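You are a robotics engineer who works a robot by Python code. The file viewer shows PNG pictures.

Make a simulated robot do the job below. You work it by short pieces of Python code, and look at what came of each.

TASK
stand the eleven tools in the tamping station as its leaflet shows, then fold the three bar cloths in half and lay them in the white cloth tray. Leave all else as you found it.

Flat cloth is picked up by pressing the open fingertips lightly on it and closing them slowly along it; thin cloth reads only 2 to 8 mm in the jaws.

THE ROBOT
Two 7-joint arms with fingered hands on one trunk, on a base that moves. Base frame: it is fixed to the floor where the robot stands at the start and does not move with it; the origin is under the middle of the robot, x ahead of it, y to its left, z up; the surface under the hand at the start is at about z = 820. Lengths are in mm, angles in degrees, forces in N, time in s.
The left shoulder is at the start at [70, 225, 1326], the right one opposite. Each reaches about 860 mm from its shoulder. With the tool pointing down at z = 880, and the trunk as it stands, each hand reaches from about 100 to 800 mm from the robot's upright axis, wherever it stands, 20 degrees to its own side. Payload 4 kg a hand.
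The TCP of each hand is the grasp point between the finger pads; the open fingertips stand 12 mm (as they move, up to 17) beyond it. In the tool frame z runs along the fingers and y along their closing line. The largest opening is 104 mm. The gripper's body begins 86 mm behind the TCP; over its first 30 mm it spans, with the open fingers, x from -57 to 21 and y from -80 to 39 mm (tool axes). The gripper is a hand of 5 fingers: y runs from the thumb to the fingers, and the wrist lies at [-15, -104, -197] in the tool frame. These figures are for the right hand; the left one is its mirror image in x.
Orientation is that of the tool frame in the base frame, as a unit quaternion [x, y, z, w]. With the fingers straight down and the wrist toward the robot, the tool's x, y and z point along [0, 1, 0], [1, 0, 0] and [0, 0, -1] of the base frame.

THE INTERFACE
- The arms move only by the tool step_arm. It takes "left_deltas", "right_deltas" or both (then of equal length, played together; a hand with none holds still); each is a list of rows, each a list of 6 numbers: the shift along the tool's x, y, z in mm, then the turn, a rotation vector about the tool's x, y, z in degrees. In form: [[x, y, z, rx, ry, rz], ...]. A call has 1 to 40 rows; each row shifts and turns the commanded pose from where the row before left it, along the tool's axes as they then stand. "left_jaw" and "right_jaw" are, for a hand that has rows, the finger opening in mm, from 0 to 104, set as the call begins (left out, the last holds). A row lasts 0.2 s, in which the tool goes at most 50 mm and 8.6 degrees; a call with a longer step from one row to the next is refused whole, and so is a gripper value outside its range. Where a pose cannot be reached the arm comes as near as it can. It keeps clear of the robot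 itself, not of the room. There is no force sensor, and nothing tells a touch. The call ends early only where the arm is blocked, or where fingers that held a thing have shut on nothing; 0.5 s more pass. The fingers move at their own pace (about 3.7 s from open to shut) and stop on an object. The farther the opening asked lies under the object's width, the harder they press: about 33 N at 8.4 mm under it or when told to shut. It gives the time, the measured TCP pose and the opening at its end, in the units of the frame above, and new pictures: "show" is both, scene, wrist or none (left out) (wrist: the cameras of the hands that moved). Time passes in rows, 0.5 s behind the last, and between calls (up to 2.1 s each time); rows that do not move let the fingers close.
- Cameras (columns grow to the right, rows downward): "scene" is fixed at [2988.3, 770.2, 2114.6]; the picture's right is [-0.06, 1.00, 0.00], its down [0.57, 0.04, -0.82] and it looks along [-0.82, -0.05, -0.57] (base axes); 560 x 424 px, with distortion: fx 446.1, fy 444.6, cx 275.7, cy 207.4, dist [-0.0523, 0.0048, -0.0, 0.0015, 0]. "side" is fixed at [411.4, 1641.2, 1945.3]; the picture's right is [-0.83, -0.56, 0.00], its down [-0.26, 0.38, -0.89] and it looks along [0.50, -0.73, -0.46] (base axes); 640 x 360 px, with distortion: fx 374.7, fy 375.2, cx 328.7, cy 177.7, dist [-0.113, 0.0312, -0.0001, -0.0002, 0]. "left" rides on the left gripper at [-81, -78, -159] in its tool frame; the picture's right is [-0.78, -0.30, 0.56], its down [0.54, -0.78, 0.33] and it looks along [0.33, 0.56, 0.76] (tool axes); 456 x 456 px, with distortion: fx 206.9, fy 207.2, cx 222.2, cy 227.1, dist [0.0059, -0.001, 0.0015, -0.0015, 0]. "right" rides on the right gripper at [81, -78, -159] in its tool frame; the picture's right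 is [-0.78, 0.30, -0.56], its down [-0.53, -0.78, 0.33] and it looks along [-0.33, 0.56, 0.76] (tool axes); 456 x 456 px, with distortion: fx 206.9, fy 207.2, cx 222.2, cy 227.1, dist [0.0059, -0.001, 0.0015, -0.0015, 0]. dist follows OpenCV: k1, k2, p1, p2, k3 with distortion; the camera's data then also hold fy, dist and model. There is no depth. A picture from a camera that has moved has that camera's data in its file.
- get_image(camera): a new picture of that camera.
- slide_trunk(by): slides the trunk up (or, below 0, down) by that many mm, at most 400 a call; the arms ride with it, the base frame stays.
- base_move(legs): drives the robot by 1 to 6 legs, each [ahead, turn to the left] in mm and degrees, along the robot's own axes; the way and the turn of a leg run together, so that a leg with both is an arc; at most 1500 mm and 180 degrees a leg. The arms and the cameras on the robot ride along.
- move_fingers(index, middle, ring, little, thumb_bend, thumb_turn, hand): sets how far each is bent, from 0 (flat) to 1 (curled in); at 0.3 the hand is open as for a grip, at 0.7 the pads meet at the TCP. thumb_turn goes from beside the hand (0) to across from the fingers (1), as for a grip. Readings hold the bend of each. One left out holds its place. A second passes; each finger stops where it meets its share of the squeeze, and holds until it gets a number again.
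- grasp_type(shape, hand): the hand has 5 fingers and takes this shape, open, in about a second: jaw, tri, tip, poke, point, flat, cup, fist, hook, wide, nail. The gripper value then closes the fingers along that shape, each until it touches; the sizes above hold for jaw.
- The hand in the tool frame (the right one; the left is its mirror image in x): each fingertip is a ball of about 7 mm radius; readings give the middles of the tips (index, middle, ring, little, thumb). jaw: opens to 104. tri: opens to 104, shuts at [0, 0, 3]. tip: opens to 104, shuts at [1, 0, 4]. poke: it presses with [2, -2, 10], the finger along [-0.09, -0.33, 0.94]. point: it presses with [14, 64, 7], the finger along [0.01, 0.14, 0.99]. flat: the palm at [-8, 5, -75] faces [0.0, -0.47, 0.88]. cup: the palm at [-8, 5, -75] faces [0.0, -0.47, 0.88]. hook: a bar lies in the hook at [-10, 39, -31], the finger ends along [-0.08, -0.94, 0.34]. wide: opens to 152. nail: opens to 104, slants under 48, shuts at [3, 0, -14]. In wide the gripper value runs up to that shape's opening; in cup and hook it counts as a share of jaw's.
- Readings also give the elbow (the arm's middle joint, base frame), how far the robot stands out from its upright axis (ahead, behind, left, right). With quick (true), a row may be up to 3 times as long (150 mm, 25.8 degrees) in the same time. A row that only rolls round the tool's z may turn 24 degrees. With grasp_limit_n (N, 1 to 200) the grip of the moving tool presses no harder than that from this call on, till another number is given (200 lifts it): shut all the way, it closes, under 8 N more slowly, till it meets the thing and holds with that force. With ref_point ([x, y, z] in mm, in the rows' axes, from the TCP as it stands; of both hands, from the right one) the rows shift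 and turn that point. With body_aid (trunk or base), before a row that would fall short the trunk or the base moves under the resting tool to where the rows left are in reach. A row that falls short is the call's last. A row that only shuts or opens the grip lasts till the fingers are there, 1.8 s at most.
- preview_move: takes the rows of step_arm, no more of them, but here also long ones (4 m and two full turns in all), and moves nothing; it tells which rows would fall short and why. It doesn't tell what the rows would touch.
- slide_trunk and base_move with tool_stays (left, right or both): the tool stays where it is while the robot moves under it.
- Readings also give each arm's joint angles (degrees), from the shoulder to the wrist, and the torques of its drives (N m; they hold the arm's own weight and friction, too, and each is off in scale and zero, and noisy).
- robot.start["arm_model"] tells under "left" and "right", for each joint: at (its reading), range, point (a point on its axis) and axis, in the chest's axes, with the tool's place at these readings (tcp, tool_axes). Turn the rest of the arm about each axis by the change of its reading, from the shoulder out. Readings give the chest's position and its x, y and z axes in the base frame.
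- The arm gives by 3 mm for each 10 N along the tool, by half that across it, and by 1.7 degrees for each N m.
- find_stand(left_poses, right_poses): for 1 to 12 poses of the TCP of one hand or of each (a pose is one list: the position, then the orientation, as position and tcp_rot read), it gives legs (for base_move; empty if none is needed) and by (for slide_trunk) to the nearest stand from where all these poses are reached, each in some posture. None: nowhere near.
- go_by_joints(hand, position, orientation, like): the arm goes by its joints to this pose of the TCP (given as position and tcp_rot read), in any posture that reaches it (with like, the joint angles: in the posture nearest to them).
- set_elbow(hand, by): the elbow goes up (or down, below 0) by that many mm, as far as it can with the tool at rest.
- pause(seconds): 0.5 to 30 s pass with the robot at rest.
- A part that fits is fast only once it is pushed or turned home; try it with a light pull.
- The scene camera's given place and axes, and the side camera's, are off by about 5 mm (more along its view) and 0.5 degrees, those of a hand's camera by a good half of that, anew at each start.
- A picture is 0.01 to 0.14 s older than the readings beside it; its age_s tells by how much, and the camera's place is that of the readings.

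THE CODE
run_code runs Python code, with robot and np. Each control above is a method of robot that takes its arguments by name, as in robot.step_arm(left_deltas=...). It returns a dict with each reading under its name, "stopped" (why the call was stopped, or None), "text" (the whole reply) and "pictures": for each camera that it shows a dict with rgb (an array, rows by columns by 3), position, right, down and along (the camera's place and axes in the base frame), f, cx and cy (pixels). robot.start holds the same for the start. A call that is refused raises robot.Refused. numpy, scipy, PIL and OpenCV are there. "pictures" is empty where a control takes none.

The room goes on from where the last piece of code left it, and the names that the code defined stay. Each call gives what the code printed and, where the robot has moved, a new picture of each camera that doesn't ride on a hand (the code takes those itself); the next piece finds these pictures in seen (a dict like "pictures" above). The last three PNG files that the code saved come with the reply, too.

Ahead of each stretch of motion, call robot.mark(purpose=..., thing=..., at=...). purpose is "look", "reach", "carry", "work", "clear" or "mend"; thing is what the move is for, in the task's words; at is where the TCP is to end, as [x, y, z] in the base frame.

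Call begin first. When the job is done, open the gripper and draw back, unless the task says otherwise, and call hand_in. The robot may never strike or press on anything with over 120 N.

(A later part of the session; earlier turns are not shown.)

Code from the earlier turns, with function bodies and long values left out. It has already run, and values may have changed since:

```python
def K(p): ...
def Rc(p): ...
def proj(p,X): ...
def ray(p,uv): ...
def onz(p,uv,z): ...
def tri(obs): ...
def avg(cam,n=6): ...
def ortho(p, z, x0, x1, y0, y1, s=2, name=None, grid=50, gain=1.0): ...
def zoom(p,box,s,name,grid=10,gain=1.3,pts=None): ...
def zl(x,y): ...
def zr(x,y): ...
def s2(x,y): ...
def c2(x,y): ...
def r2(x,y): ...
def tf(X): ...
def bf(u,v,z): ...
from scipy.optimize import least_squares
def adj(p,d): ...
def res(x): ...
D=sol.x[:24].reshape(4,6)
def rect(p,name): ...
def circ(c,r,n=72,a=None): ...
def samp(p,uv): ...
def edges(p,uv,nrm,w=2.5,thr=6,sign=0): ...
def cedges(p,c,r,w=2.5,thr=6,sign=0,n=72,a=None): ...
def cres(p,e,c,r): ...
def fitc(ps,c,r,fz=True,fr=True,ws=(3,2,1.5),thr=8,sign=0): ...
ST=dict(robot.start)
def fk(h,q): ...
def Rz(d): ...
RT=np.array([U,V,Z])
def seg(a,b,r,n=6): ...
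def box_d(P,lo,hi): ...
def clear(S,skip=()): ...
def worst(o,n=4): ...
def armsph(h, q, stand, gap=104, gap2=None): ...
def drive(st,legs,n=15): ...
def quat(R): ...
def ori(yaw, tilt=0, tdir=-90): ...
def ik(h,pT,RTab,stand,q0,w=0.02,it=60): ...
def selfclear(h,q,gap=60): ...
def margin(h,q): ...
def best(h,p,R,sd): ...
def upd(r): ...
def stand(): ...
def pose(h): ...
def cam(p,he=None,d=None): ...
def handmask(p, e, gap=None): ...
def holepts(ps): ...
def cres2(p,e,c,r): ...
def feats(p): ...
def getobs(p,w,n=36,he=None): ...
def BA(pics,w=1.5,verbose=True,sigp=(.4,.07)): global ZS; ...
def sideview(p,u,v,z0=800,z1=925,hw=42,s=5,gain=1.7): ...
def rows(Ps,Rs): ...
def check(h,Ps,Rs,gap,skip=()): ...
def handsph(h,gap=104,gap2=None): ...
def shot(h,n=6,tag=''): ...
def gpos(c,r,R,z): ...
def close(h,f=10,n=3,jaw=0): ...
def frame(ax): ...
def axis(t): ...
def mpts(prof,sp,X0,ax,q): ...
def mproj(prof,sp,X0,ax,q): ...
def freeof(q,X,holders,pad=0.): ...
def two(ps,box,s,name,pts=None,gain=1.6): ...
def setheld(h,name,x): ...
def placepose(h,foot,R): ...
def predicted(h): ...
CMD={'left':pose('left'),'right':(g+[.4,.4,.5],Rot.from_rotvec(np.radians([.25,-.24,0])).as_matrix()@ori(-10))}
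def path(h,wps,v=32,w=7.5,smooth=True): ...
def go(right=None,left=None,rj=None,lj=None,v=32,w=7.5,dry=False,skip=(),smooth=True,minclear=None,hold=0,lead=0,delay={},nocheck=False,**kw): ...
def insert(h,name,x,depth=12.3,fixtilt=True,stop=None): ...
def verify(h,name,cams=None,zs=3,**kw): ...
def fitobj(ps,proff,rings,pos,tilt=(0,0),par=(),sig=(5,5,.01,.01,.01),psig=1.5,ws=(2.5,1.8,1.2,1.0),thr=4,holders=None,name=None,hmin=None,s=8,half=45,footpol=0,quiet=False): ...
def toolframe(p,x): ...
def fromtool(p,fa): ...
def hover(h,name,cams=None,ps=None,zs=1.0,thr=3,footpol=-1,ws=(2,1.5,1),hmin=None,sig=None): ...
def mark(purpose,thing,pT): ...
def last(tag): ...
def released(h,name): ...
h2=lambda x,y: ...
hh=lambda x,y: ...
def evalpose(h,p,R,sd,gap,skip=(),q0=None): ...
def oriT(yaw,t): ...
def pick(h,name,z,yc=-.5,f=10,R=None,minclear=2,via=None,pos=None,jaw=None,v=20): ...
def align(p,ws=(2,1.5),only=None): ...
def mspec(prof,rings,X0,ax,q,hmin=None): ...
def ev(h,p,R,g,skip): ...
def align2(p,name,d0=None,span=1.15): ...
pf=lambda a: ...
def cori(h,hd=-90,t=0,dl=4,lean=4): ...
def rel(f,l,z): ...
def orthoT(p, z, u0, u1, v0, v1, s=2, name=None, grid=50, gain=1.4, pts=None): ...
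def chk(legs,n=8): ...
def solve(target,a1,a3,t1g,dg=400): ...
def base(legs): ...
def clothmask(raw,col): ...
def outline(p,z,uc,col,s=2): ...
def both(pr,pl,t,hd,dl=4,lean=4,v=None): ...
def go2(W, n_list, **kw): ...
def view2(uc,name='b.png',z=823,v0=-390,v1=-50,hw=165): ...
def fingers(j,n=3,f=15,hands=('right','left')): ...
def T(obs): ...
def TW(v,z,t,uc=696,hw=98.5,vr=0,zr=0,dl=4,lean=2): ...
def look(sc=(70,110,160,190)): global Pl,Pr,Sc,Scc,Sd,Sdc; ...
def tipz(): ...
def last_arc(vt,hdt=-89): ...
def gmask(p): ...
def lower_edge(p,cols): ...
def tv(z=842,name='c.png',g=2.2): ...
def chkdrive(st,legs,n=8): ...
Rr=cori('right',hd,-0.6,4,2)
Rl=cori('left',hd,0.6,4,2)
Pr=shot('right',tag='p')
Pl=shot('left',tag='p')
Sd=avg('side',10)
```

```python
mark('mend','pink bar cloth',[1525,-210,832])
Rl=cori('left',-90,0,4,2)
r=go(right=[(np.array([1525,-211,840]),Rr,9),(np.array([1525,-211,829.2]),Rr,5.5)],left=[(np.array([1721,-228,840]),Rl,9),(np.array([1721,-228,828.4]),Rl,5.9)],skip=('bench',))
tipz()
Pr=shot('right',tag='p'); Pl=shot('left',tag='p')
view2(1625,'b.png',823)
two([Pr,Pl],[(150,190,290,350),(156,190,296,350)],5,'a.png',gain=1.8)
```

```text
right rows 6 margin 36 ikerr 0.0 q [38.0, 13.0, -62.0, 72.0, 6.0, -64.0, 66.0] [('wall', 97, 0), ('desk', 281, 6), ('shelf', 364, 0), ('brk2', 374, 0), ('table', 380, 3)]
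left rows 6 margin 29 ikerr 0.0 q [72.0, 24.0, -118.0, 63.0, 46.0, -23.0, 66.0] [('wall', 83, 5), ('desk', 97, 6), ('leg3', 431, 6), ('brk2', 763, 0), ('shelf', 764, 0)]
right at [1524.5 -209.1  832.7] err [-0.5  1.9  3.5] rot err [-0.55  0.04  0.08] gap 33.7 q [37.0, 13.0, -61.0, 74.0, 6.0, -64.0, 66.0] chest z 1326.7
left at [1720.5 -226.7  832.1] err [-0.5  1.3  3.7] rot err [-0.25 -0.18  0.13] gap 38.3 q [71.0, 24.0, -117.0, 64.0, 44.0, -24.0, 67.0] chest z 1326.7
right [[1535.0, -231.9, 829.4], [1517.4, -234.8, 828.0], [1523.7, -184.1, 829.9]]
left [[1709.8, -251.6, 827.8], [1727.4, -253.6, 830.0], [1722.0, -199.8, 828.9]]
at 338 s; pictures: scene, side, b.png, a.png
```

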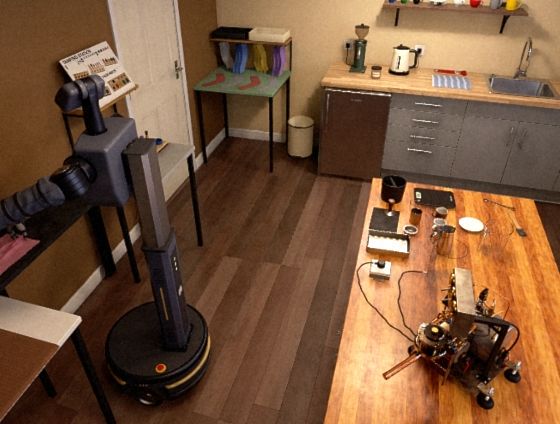

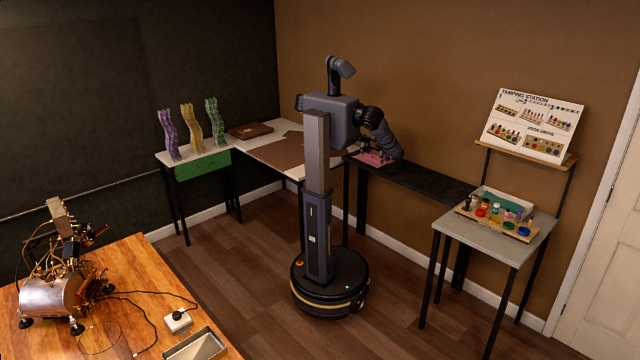

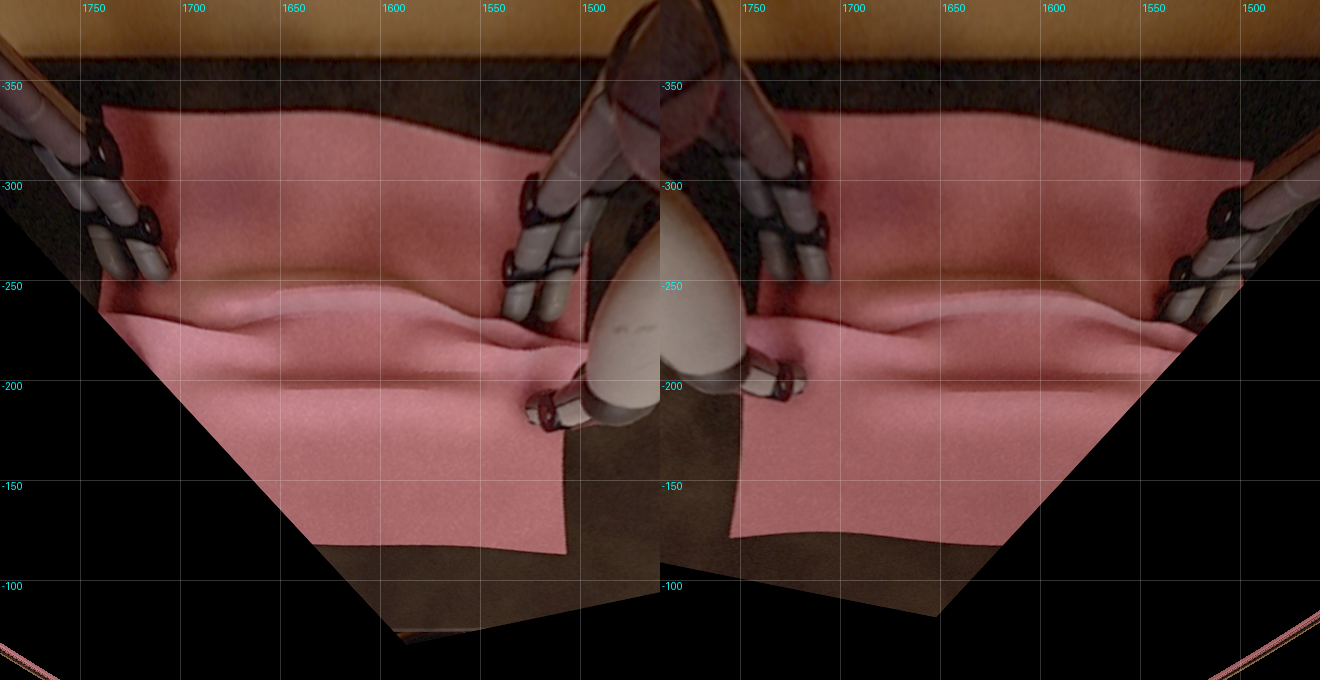

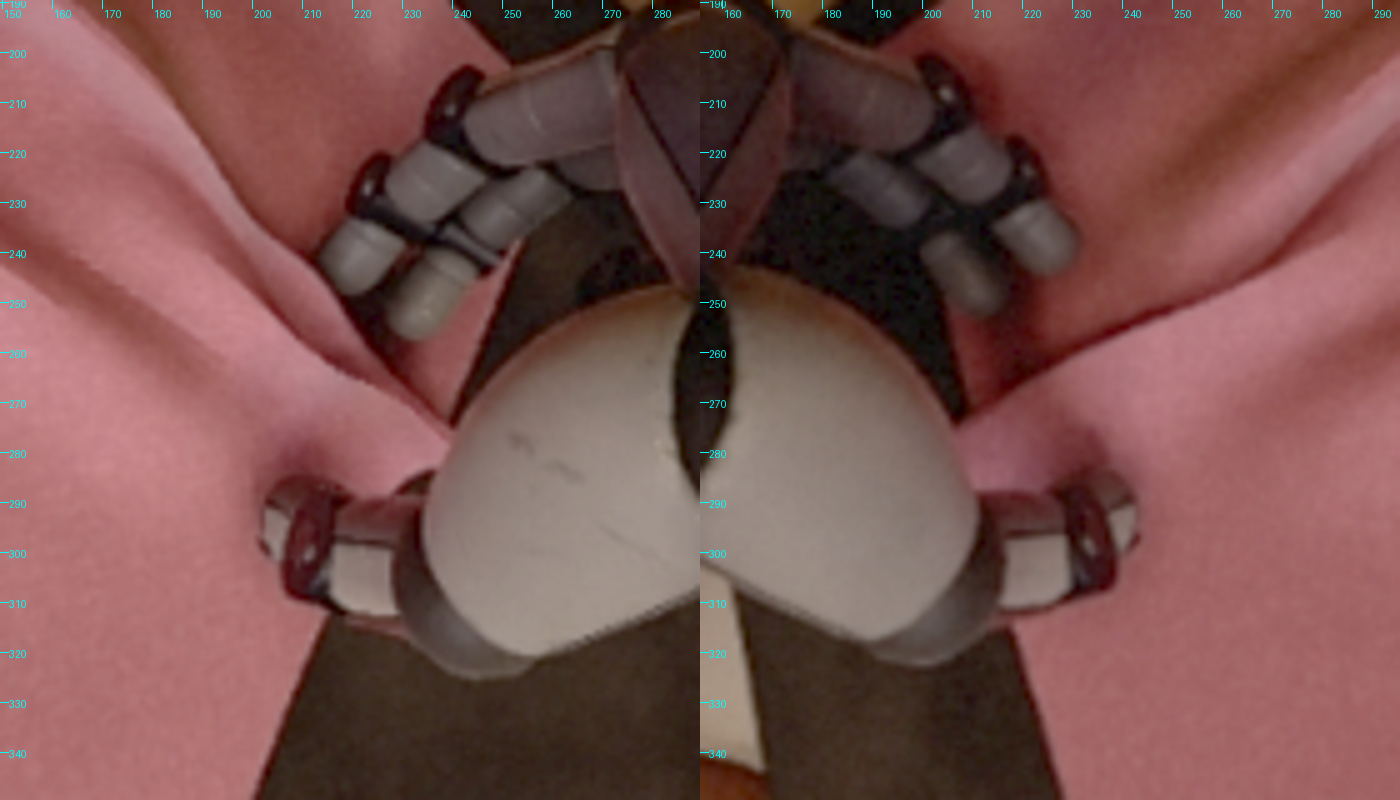

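```python
fingers(0,4,15); tipz()
Pr=shot('right',tag='p'); Pl=shot('left',tag='p')
view2(1625,'b.png',823)
two([Pr,Pl],[(160,200,290,330),(156,200,286,330)],5.5,'a.png',gain=1.6)
```

```text
right gap 0.0 [[11.8, 3.0, 4.2], [-8.9, 11.0, 2.3], [-2.3, -5.8, 2.9]] [1524.9 -209.9  833.3] t 341.1
left gap 5.9 [[-4.4, 1.5, 3.8], [9.1, 7.4, -0.3], [0.6, -10.1, 1.7]] [1718.5 -225.3  831.2] t 341.1
right [[1537.0, -212.0, 829.5], [1516.9, -221.5, 830.7], [1522.3, -204.3, 830.3]]
left [[1713.9, -226.5, 827.6], [1727.1, -233.3, 831.2], [1719.7, -215.3, 829.5]]
at 343 s; pictures: scene, side, b.png, a.png
```

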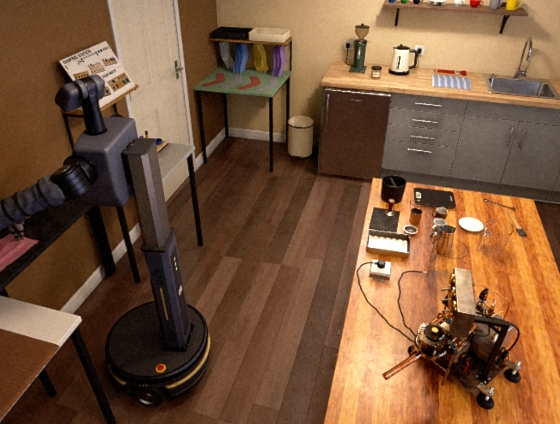

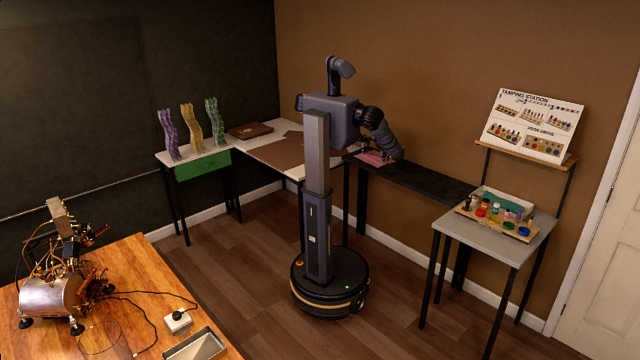

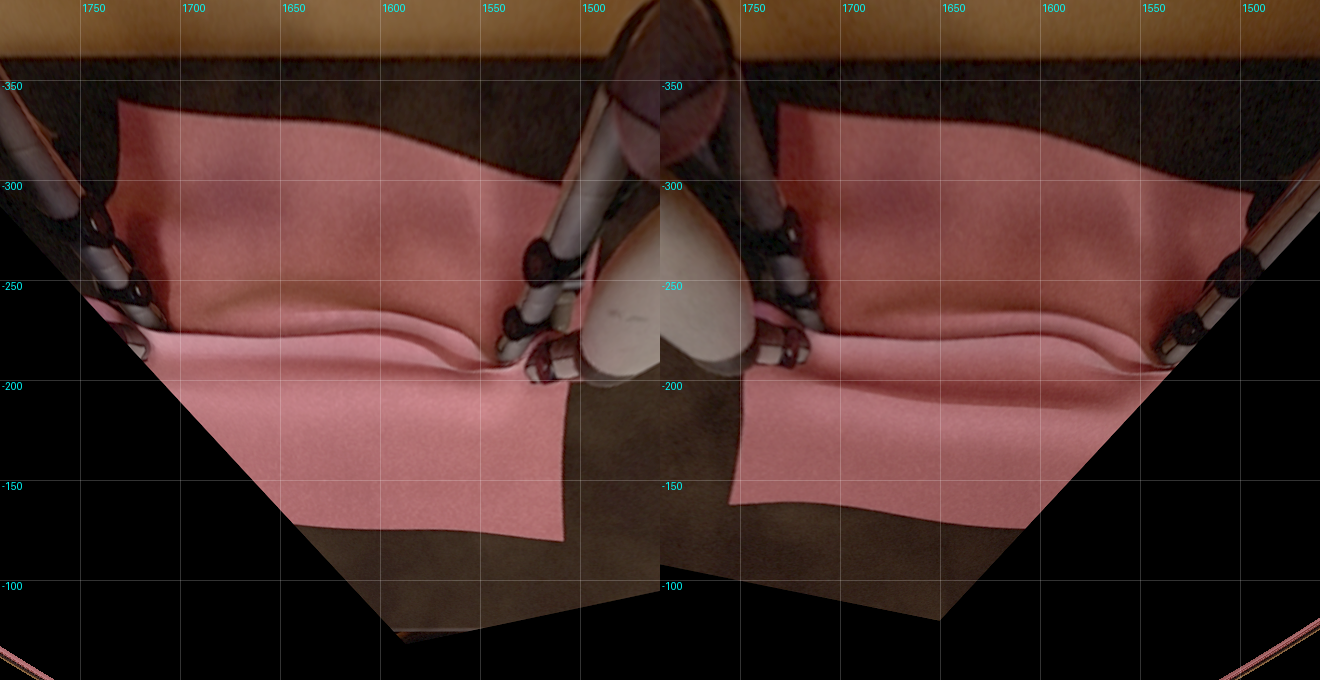

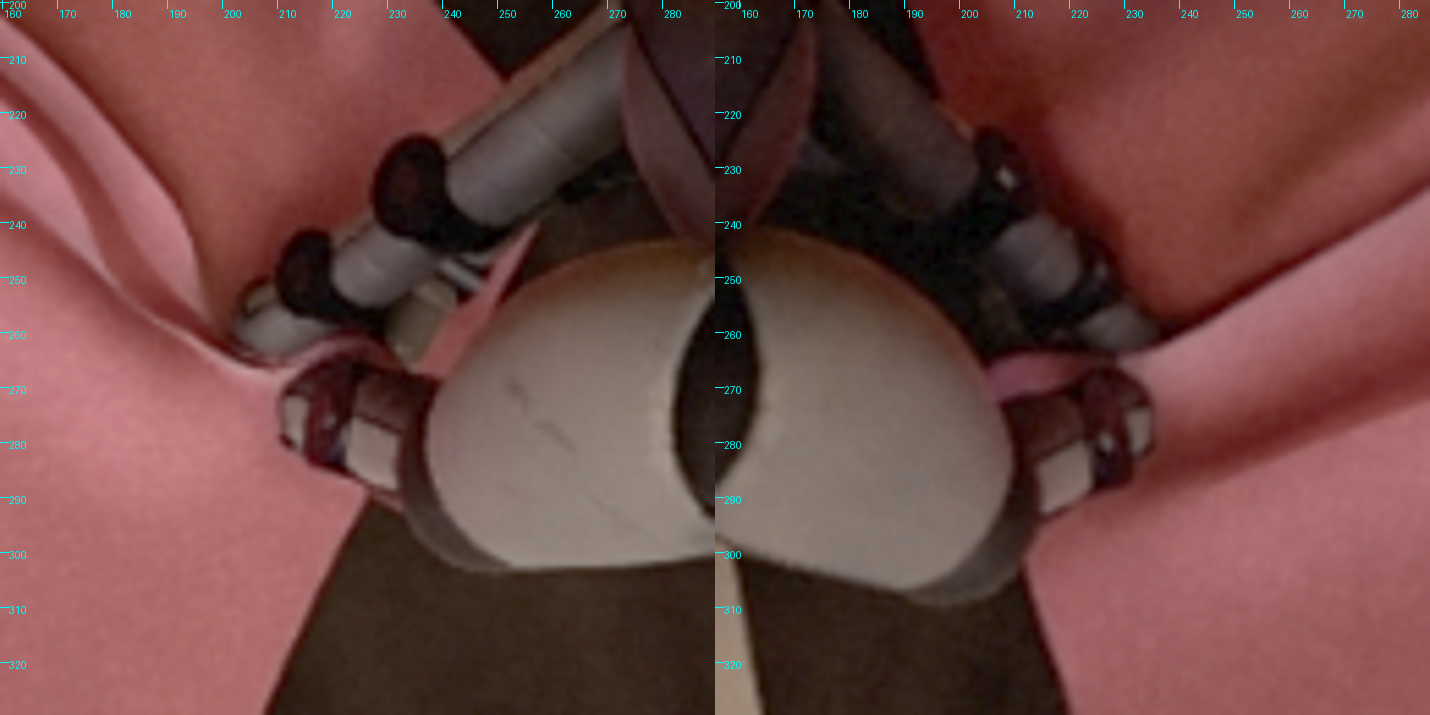

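```python
mark('work','pink bar cloth',[1522,-195,985])
W=[both((1524.5,-211,852),(1719.5,-225,852),0,-90,4,2),both((1524,-210,915),(1720,-216,915),3,-89,4,2),both((1520,-195,985),(1717,-188,985),12,-87,4,2)]
r=go2(W,[3,3,3],skip=('bench',),minclear=5)
for h in('right','left'): print(np.array(ST[h+'_fingertips'])[[0,1,4]].tolist())
Pr=shot('right',tag='p'); Pl=shot('left',tag='p')
two([Pr,Pl],[(0,80,330,400),(126,80,456,400)],2.3,'a.png',gain=1.8)
Sc=avg('scene',10); Sd=avg('side',10); zoom(Sc,(0,190,70,270),10,'c.png',gain=1.8); zoom(Sd,(340,110,420,185),10,'b.png',gain=1.8)
```

```text
right rows 11 margin 33 ikerr 0.0 q [41.0, 21.0, -60.0, 102.0, 2.0, -82.0, 65.0] [('wall', 108, 0), ('desk', 282, 0), ('shelf', 325, 11), ('brk2', 336, 11), ('leaf2', 360, 11)]
left rows 11 margin 29 ikerr 0.0 q [81.0, 43.0, -108.0, 102.0, 23.0, -45.0, 83.0] [('wall', 90, 0), ('desk', 96, 0), ('leg3', 430, 0), ('shelf', 742, 11), ('brk2', 746, 11)]
right at [1520.  -192.9  985.9] err [0.  2.1 0.9] rot err [-0.14  0.    0.28] gap 0.0 q [40.0, 21.0, -60.0, 103.0, 2.0, -82.0, 65.0] chest z 1327.3
left at [1716.5 -186.5  986.5] err [-0.5  1.5  1.5] rot err [-0.15 -0.15  0.16] gap 4.0 q [80.0, 43.0, -108.0, 103.0, 23.0, -46.0, 83.0] chest z 1327.3
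[[11.8, 3.0, 4.2], [-9.5, 12.5, 3.4], [-2.3, -5.6, 3.1]]
[[-6.0, 2.3, 4.1], [10.4, 7.4, 1.2], [0.6, -10.1, 1.7]]
at 349 s; pictures: scene, side, a.png, c.png, b.png
```

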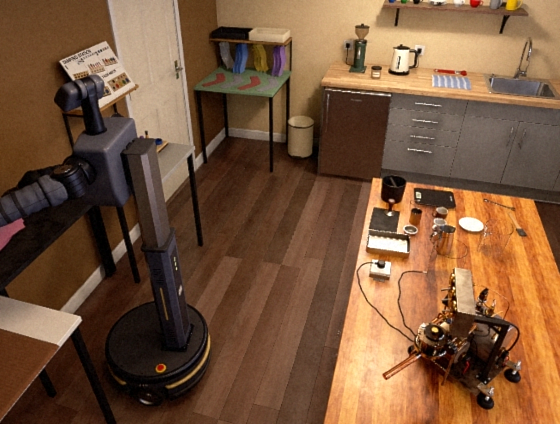

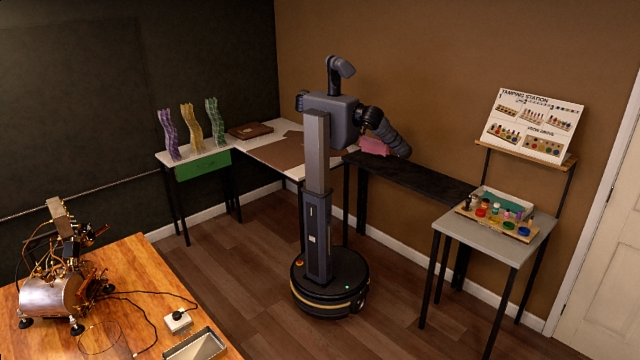

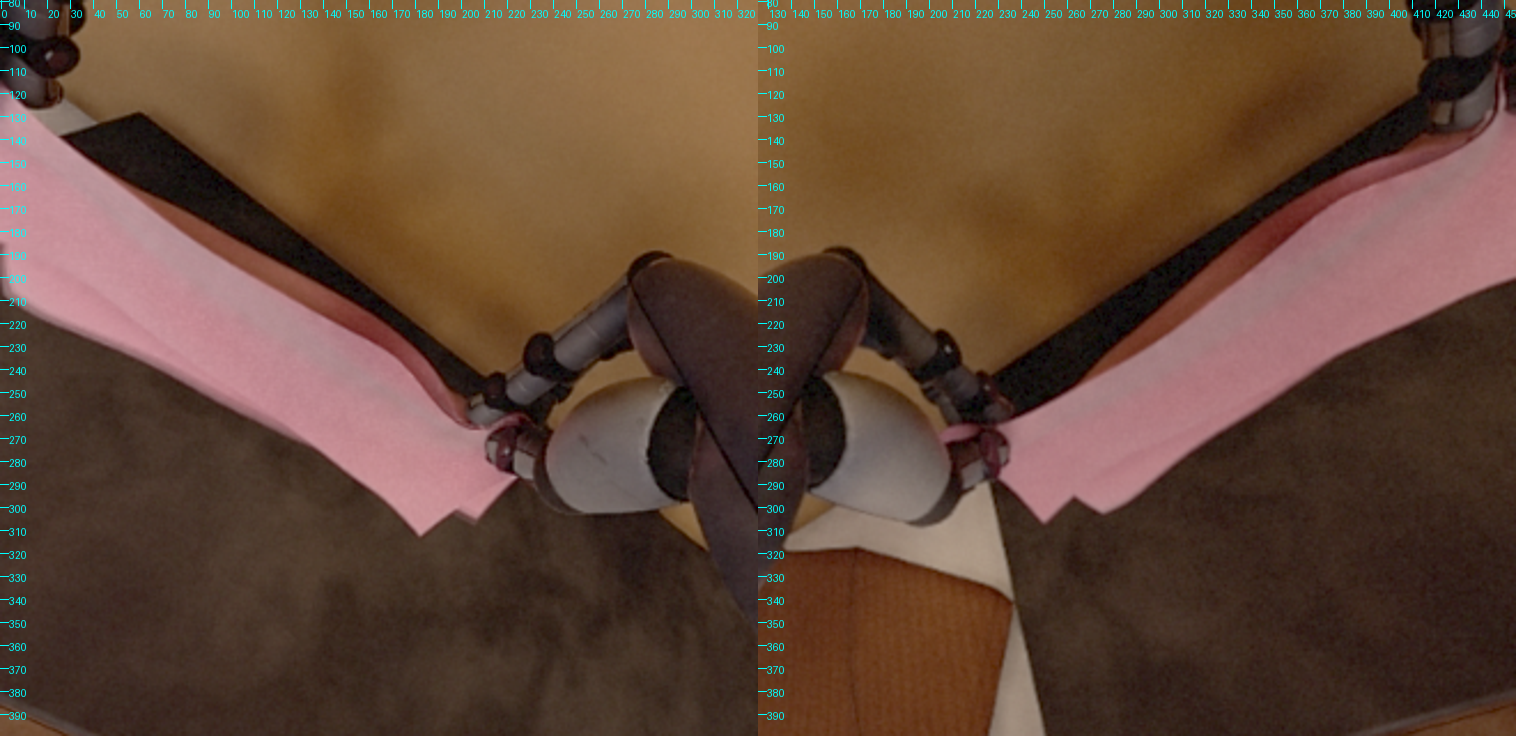

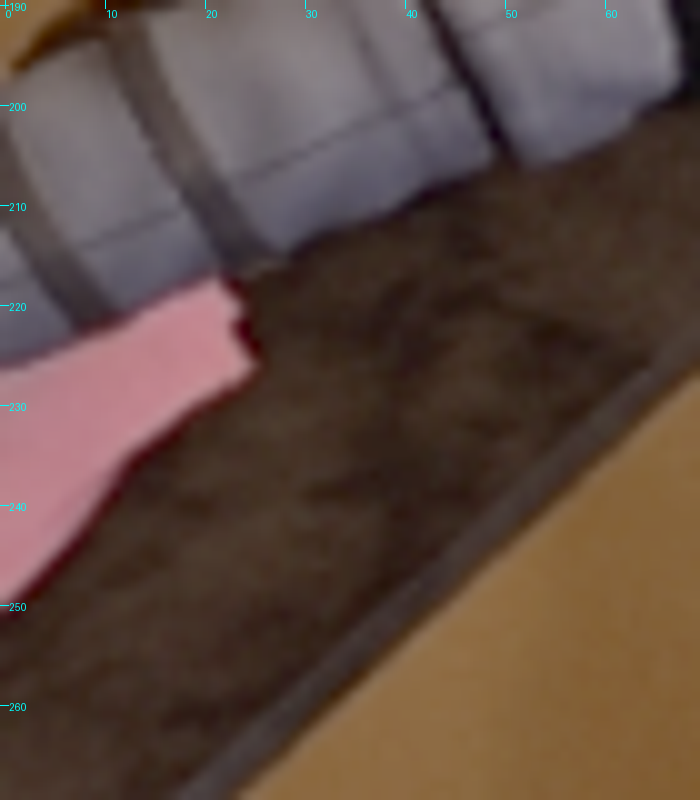

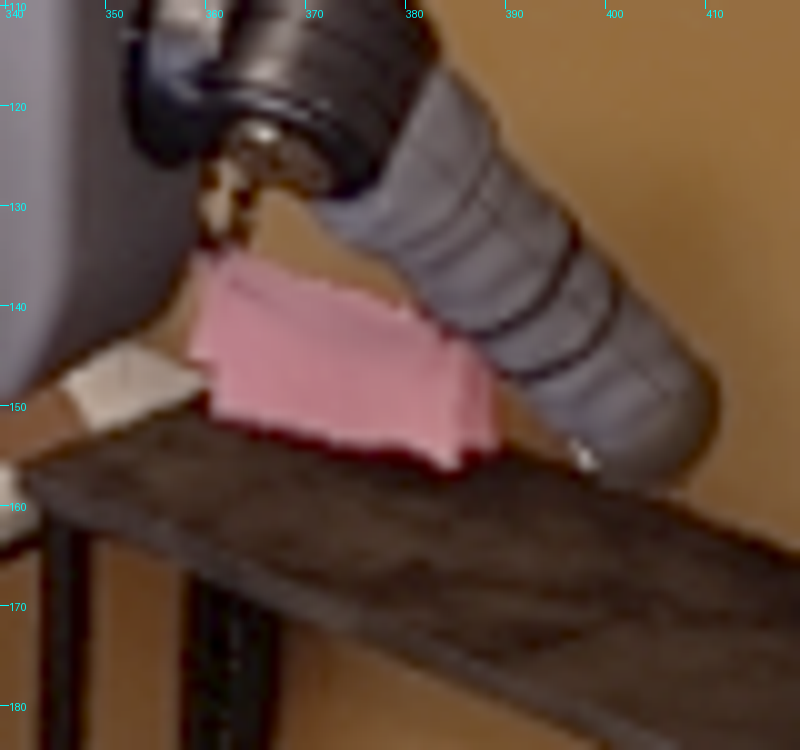

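```python
Scc=adj(Sc,D[3]); Sdc=adj(Sd,D[2]); A=np.array
print('FL',T([(cam(Pl),A([250,307.])),(Sdc,A([358.3,145.5]))]))
print('BL',T([(cam(Pl),A([275,303.])),(Sdc,A([360.5,151.3]))]))
print('FR',T([(cam(Pr),A([182.5,313.])),(Sdc,A([385,156.5])),(Scc,A([25.5,226]))]))
print('BR',T([(cam(Pr),A([206,306.])),(Sdc,A([389,154.5])),(Scc,A([24,220]))]))
```

```text
FL (array([1748.1, -184.6,  888. ]), [[-0.1, 0.1], [0.0, 0.0]])
BL (array([1729.8, -192.3,  845.6]), [[-0.3, 1.0], [0.2, -0.0]])
FR (array([1498.4, -185. ,  882.5]), [[0.2, 0.6], [-0.0, 0.0], [-0.2, 0.0]])
BR (array([1479.1, -202.3,  899.1]), [[1.0, -0.3], [-0.0, -0.1], [0.1, 0.3]])
at 349 s; pictures: none, as the robot has not moved
```

```python
hd=stand()[2]
mark('carry','pink bar cloth',rel(490,-98,1060))
a0,b0=CMD['right'][0],CMD['left'][0]; a1,b1=rel(490,-98,1052),rel(490,98,1066)
W=[both((a0+a1)/2+[0,0,3],(b0+b1)/2+[0,0,3],20,(hd-87)/2,4,2),both(a1,b1,28,hd,4,2)]
go2(W,[2,2],skip=('bench',),minclear=10)
L=solve((680,414,-89),-200,175,-95,750); print(L); chk(L)
```

```text
right rows 6 margin 12 ikerr 0.0 q [32.0, 39.0, -63.0, 132.0, -13.0, -81.0, 68.0] [('wall', 134, 0), ('shelf', 273, 6), ('brk2', 289, 6), ('tamper', 290, 6), ('table', 298, 6)]
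left rows 6 margin 11 ikerr 0.0 q [75.0, 42.0, -105.0, 133.0, -2.0, -87.0, 99.0] [('wall', 141, 0), ('desk', 221, 0), ('leg3', 451, 6), ('shelf', 678, 6), ('brk2', 687, 6)]
right at [1455.8 -119.5 1053.1] err [0.1 2.1 1.1] rot err [-0.19  0.06  0.02] gap 0.0 q [33.0, 39.0, -64.0, 132.0, -13.0, -82.0, 68.0] chest z 1327.1
left at [1647.9  -82.8 1067. ] err [-0.4  2.3  1. ] rot err [-0.13  0.1   0.03] gap 4.0 q [75.0, 42.0, -106.0, 134.0, -2.0, -87.0, 100.0] chest z 1327.1
[[-200.0, -101.7], [782.7, 0.0], [175.0, 92.0]]
[[1574.0, 512.0, -181.0], [791.0, 525.0, -181.0], [680.0, 414.0, -89.0]] [('Bleg2', 27), ('Bleg3', 51), ('Lshelf', 54), ('Rshelf', 59), ('Bleg1', 74), ('Lbrk2', 75), ('Lleaf2', 82), ('Rleaf2', 87)]
at 351 s; pictures: scene, side
```

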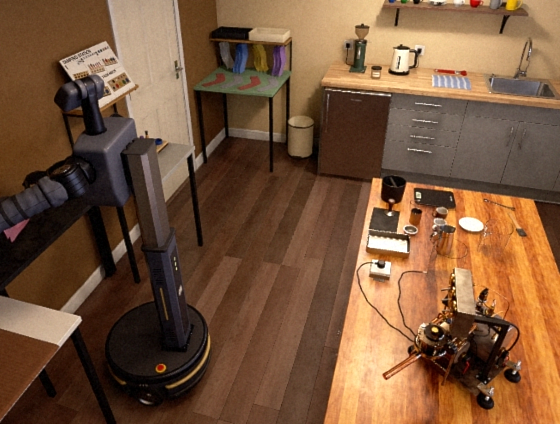

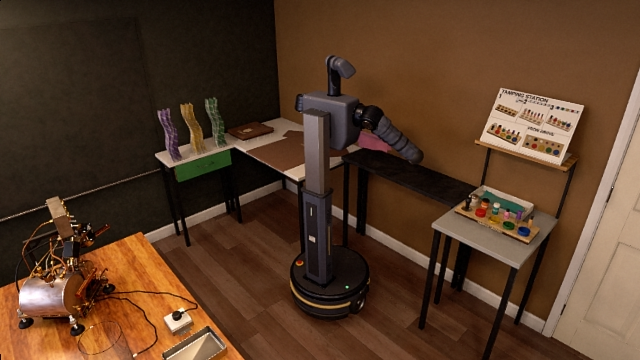

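```python
mark('carry','pink bar cloth',[585,-75,1052])
base([[-180,-102.5]])
st=stand()
s=least_squares(lambda x:np.array(drive(st,[[x[0],x[1]]],30)[-1][:2])-[785,523],[760,0.]); L2=[[round(float(s.x[0])*0.99,1),round(float(s.x[1]),1)]]; print(L2); chk(L2)
base(L2)
L3=last_arc(420,-89); print(L3); chk(L3)
for h in('right','left'): print(pose(h)[0].round(1),ST[h+'_finger_gap'],np.array(ST[h+'_fingertips'])[[0,1,4]].tolist())
Sd=avg('side',10); zoom(Sd,(480,230,570,330),9,'b.png',gain=1.6)
```

```text
stand [1558.7  498.3 -179.3 1327.1] {'cut short': 'leg 1'}
[[766.6, -5.0]]
[[793.0, 523.0, -184.0]] [('Bleg2', 84), ('Lshelf', 189), ('Bleg3', 191), ('Lleaf2', 201), ('Lbrk2', 217), ('Bleg1', 231), ('Lbrk1', 254), ('Lleaf', 261)]
stand [ 798.2  530.1  174.5 1327.1] {}
[[183.1, 96.5]]
[[679.0, 420.0, 271.0]] [('Bleg2', 33), ('Lshelf', 59), ('Rshelf', 64), ('Bleg1', 78), ('Lbrk2', 81), ('Lleaf2', 87), ('Rleaf2', 93), ('Ltamper', 112)]
[ 322.3  674.  1052.6] 0.0 [[11.1, 0.2, 4.3], [-9.3, 10.9, 2.7], [-3.0, -3.9, 2.0]]
[ 303.1  478.8 1066.4] 3.6 [[-6.0, 2.3, 4.1], [10.2, 7.4, 0.6], [2.0, -9.3, 1.9]]
at 361 s; pictures: scene, side, b.png
```

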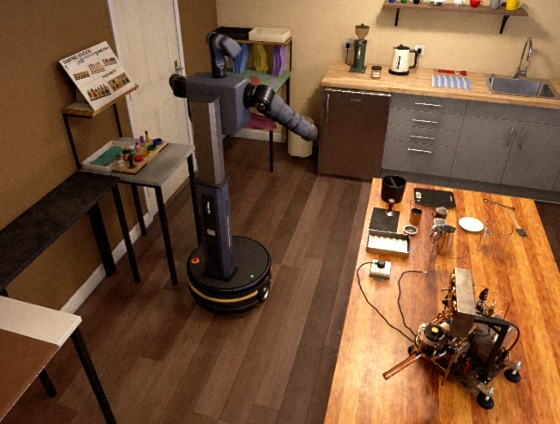

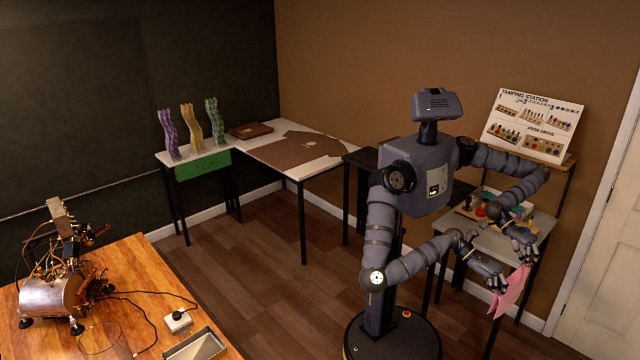

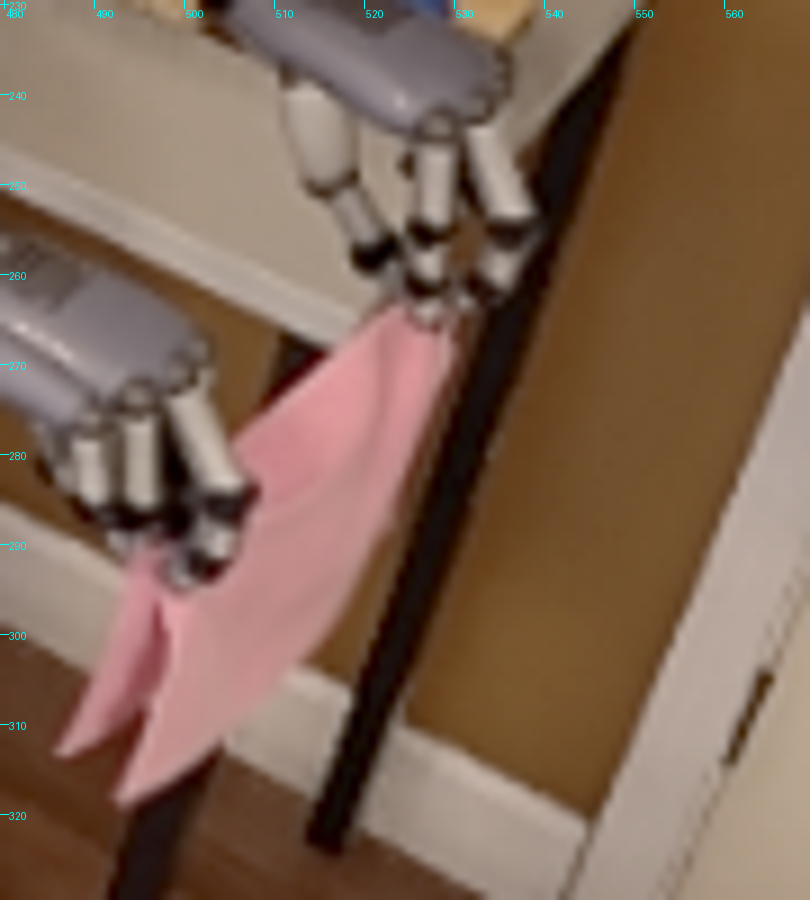

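```python
r=base(L3); print([l for l in r['text'].split('\n') if 'short' in l or 'stop' in l or 'crawl' in l])
for h in('right','left'): print(pose(h)[0].round(1),ST[h+'_finger_gap'],np.array(ST[h+'_fingertips'])[[0,1,4]].tolist())
Pr=shot('right',tag='p'); Pl=shot('left',tag='p')
two([Pr,Pl],[(0,80,330,400),(126,80,456,400)],2.3,'a.png',gain=1.6)
Sc=avg('scene',10); zoom(Sc,(100,110,170,170),12,'c.png',gain=1.4); Sd=avg('side',10); zoom(Sd,(470,165,540,225),12,'b.png',gain=1.5)
```

```text
stand [ 681.2  418.   -87.7 1327.1] {'cut short': 'leg 1'}
['cut short: leg 1']
[ 603.5  -73.5 1053. ] 0.0 [[10.9, 1.7, 4.5], [-9.3, 10.9, 2.7], [-3.0, -3.9, 2.0]]
[ 798.8  -65.7 1066.8] 3.6 [[-6.0, 2.3, 4.1], [10.1, 7.5, 2.1], [2.0, -9.3, 1.9]]
at 367 s; pictures: scene, side, a.png, c.png, b.png
```

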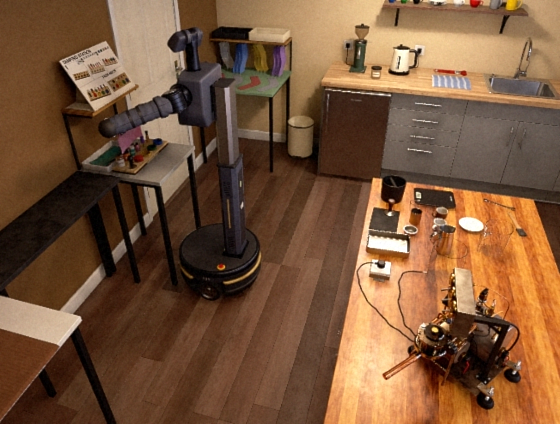

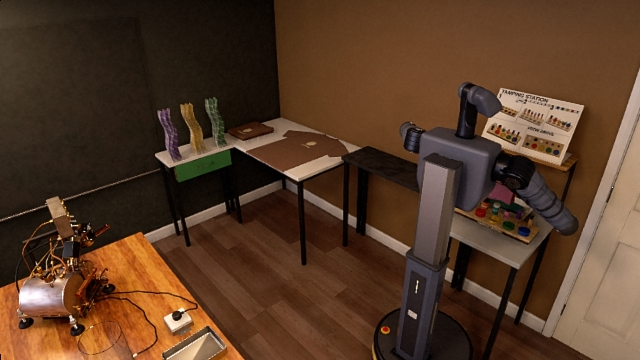

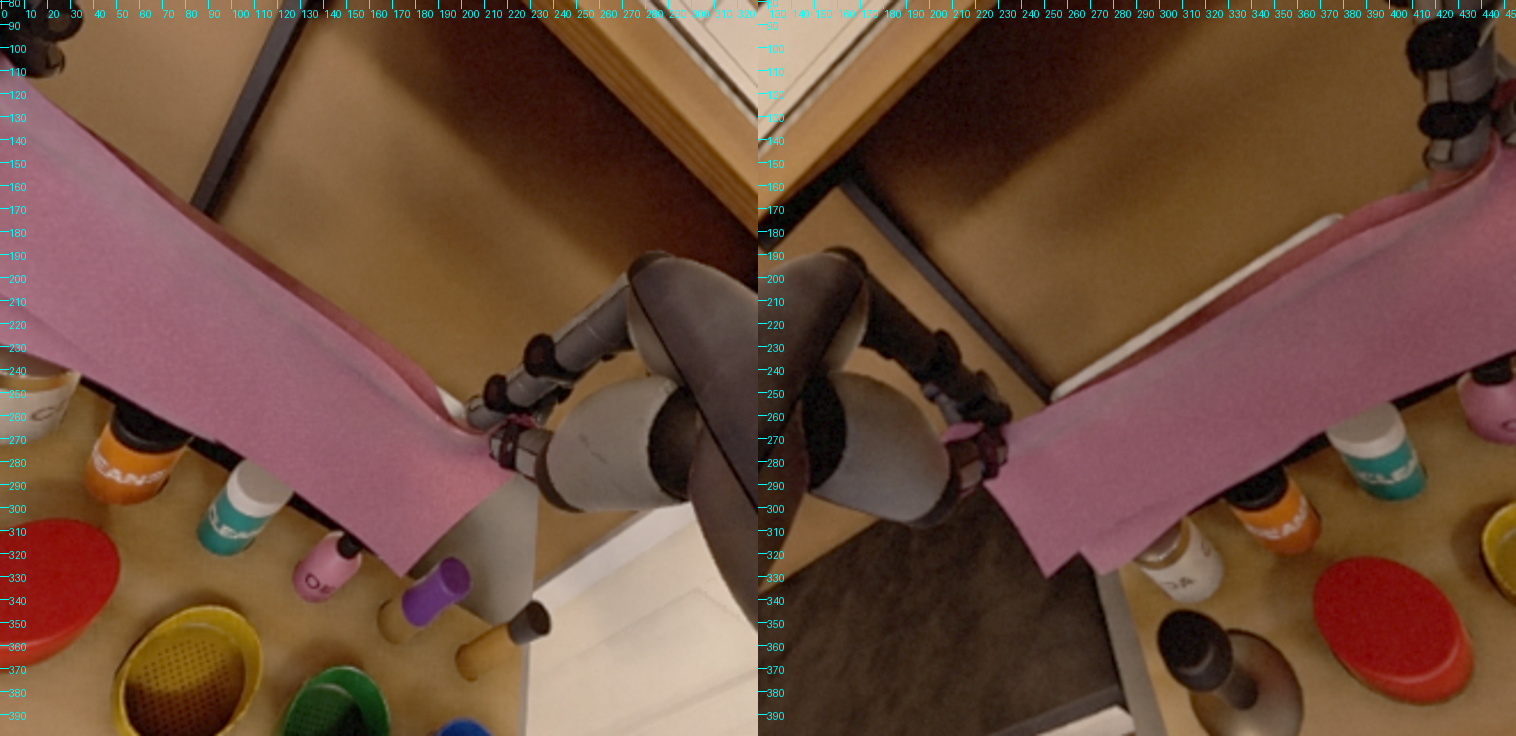

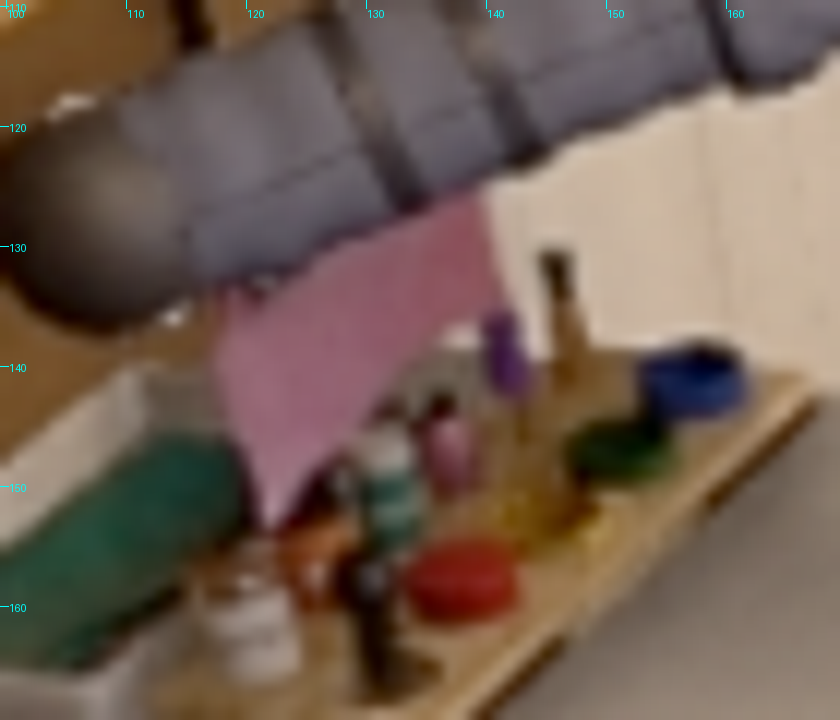

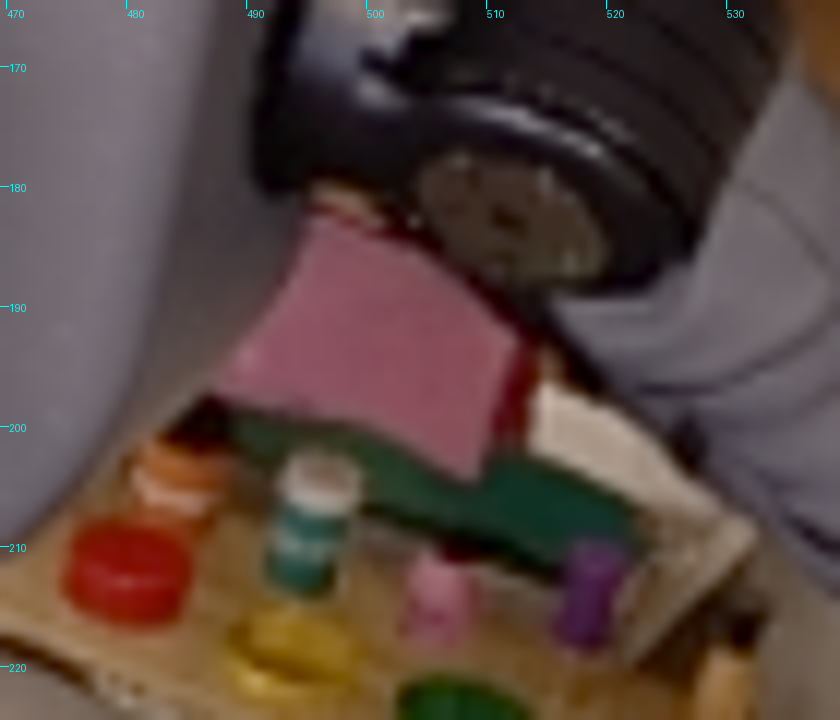

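```python
Scc=adj(Sc,D[3]); Sdc=adj(Sd,D[2])
print('BL',T([(cam(Pl),A([274,331.])),(Scc,A([122,154.5]))]))
print('FL',T([(cam(Pl),A([251,331.])),(Scc,A([119.5,146]))]))
print('FR',T([(cam(Pr),A([174.5,330.])),(Sdc,A([509,204.5]))]))
for z in(955,965,975): print('BR',(RT@onz(Sdc,A([513,201.5]),z)).round(0))
k=dict(uc=700,hw=97.3)
W=[TW(-150,1060,37,zr=-20,**k),TW(-200,1020,33,zr=-28,**k),TW(-203,985,26,vr=-2,zr=-28,**k),TW(-183,973,20,vr=9,zr=-24,**k)]
mark('carry','pink bar cloth',[603,-174,949])
go2(W,[3,3,2,2],minclear=18)
look()
```

```text
BL (array([823.3, -72.8, 932.2]), [[1.2, 1.6], [-0.3, -0.2]])
FL (array([831.9, -61.2, 985.4]), [[-4.8, -7.0], [1.3, 0.9]])
FR (array([586.5, -69. , 952. ]), [[0.2, -0.1], [-0.0, 0.0]])
BR [ 582. -109.  955.]
BR [577. -91. 965.]
BR [572. -72. 975.]
right rows 12 margin 12 ikerr 0.1 q [38.0, 32.0, -65.0, 102.0, -5.0, -64.0, 70.0] [('pink', 52, 12), ('shelf', 53, 5), ('purple', 64, 12), ('teal', 68, 12), ('trayF', 74, 12)]
left rows 12 margin 10 ikerr 0.0 q [75.0, 34.0, -107.0, 102.0, 7.0, -59.0, 98.0] [('shelf', 34, 5), ('brk2', 38, 6), ('leaf2', 63, 5), ('white', 68, 12), ('orange', 89, 12)]
right at [ 602.6 -174.4  949.2] err [-0.1 -0.4  0.2] rot err [-0.09  0.07 -0.3 ] gap 0.0 q [37.0, 32.0, -64.0, 102.0, -5.0, -64.0, 70.0] chest z 1326.9
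left at [ 797.2 -183.   972.6] err [-0.1 -0.  -0.4] rot err [-0.26  0.21 -0.05] gap 3.6 q [74.0, 34.0, -107.0, 102.0, 6.0, -58.0, 98.0] chest z 1326.9
[[10.9, 1.7, 4.5], [-9.3, 10.9, 2.7], [-3.0, -3.9, 2.0]]
[[-6.0, 2.3, 4.1], [10.1, 7.5, 2.1], [2.0, -9.3, 1.9]]
at 370 s; pictures: scene, side, a.png, b.png
```

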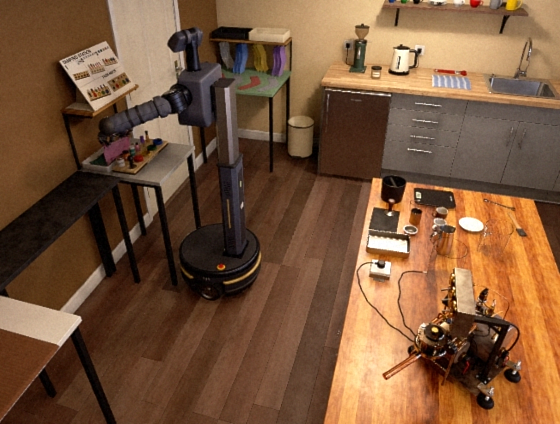

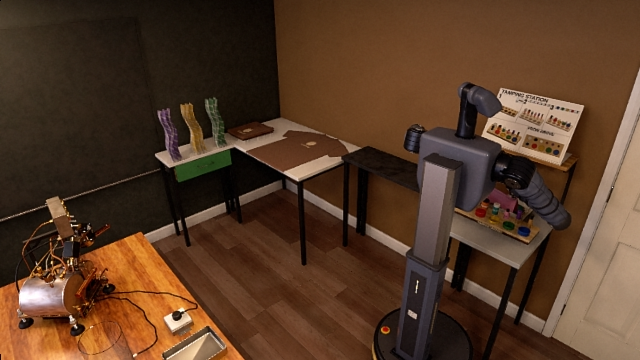

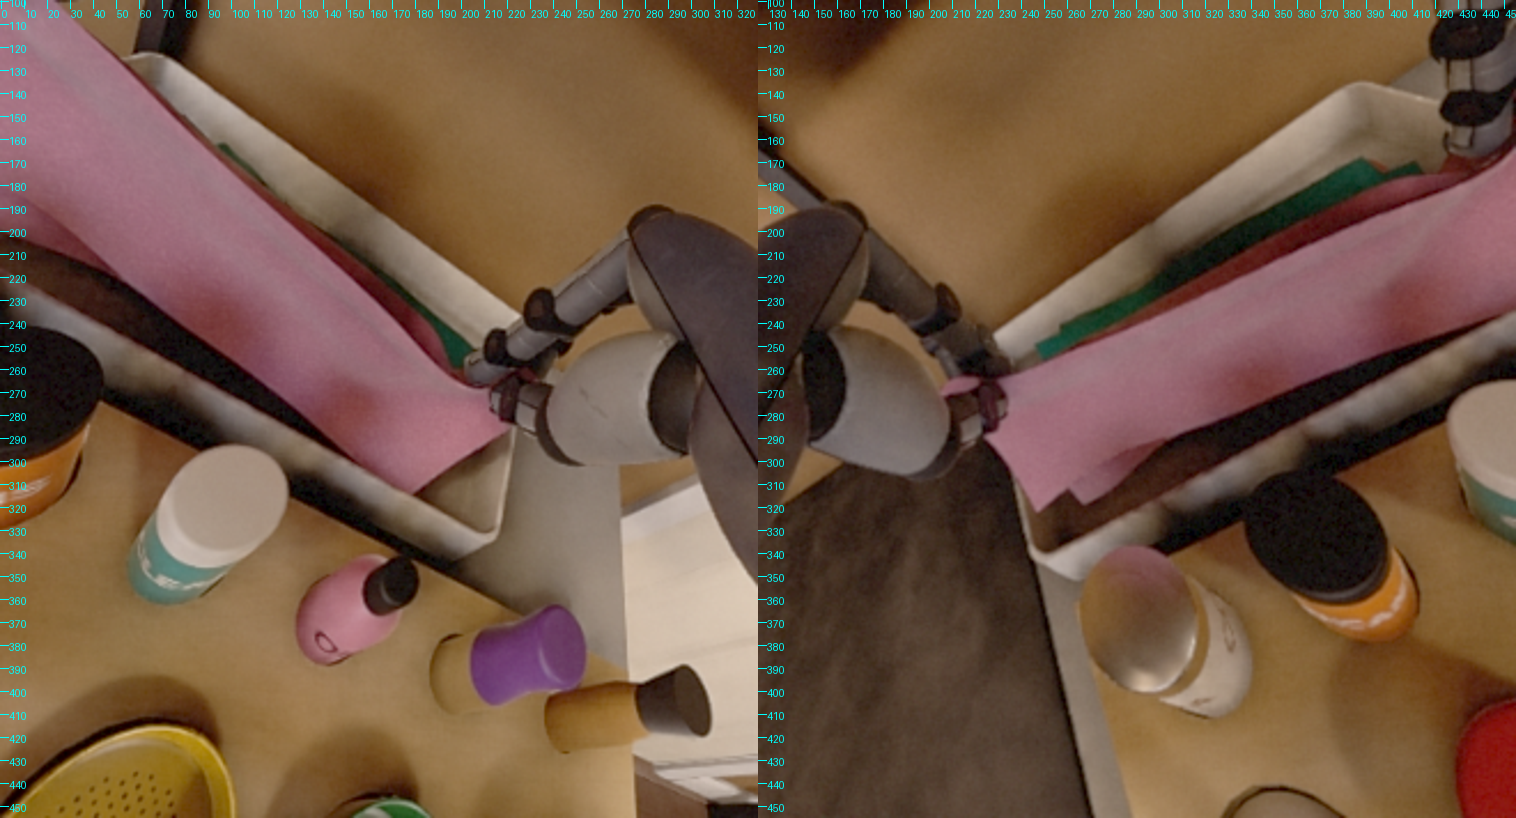

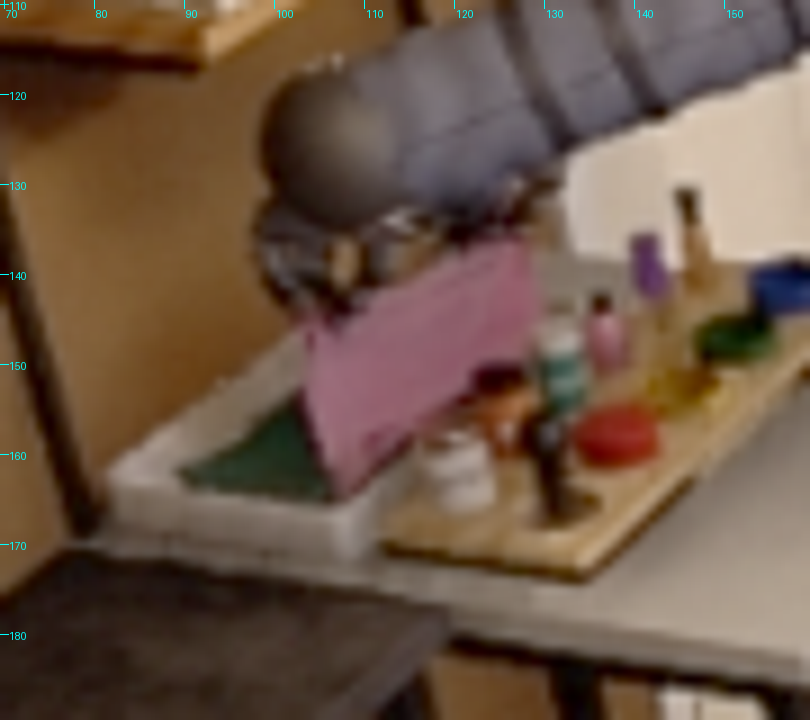

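```python
for z in(830,836,842): print('BL',(RT@onz(cam(Pl),A([267.5,318.5]),z)).round(0))
for z in(870,876,882): print('FL',(RT@onz(cam(Pl),A([247,321.5]),z)).round(0))
for z in(842,848,854): print('FR',(RT@onz(cam(Pr),A([179.5,314.5]),z)).round(0))
for q in([296,292.],[330,284.],[380,266.],[430,243.]): print(q,[(RT@onz(cam(Pl),A(q),z)).round(0).tolist() for z in(845,860)])
```

```text
BL [ 828. -199.  830.]
BL [ 826. -195.  836.]
BL [ 824. -192.  842.]
FL [ 840. -185.  870.]
FL [ 837. -181.  876.]
FL [ 834. -178.  882.]
FR [ 583. -179.  842.]
FR [ 586. -175.  848.]
FR [ 588. -171.  854.]
[296, 292.0] [[773.0, -203.0, 845.0], [770.0, -193.0, 860.0]]
[330, 284.0] [[732.0, -190.0, 845.0], [732.0, -182.0, 860.0]]
[380, 266.0] [[678.0, -181.0, 845.0], [681.0, -173.0, 860.0]]
[430, 243.0] [[629.0, -178.0, 845.0], [635.0, -170.0, 860.0]]
at 370 s; pictures: none, as the robot has not moved
```

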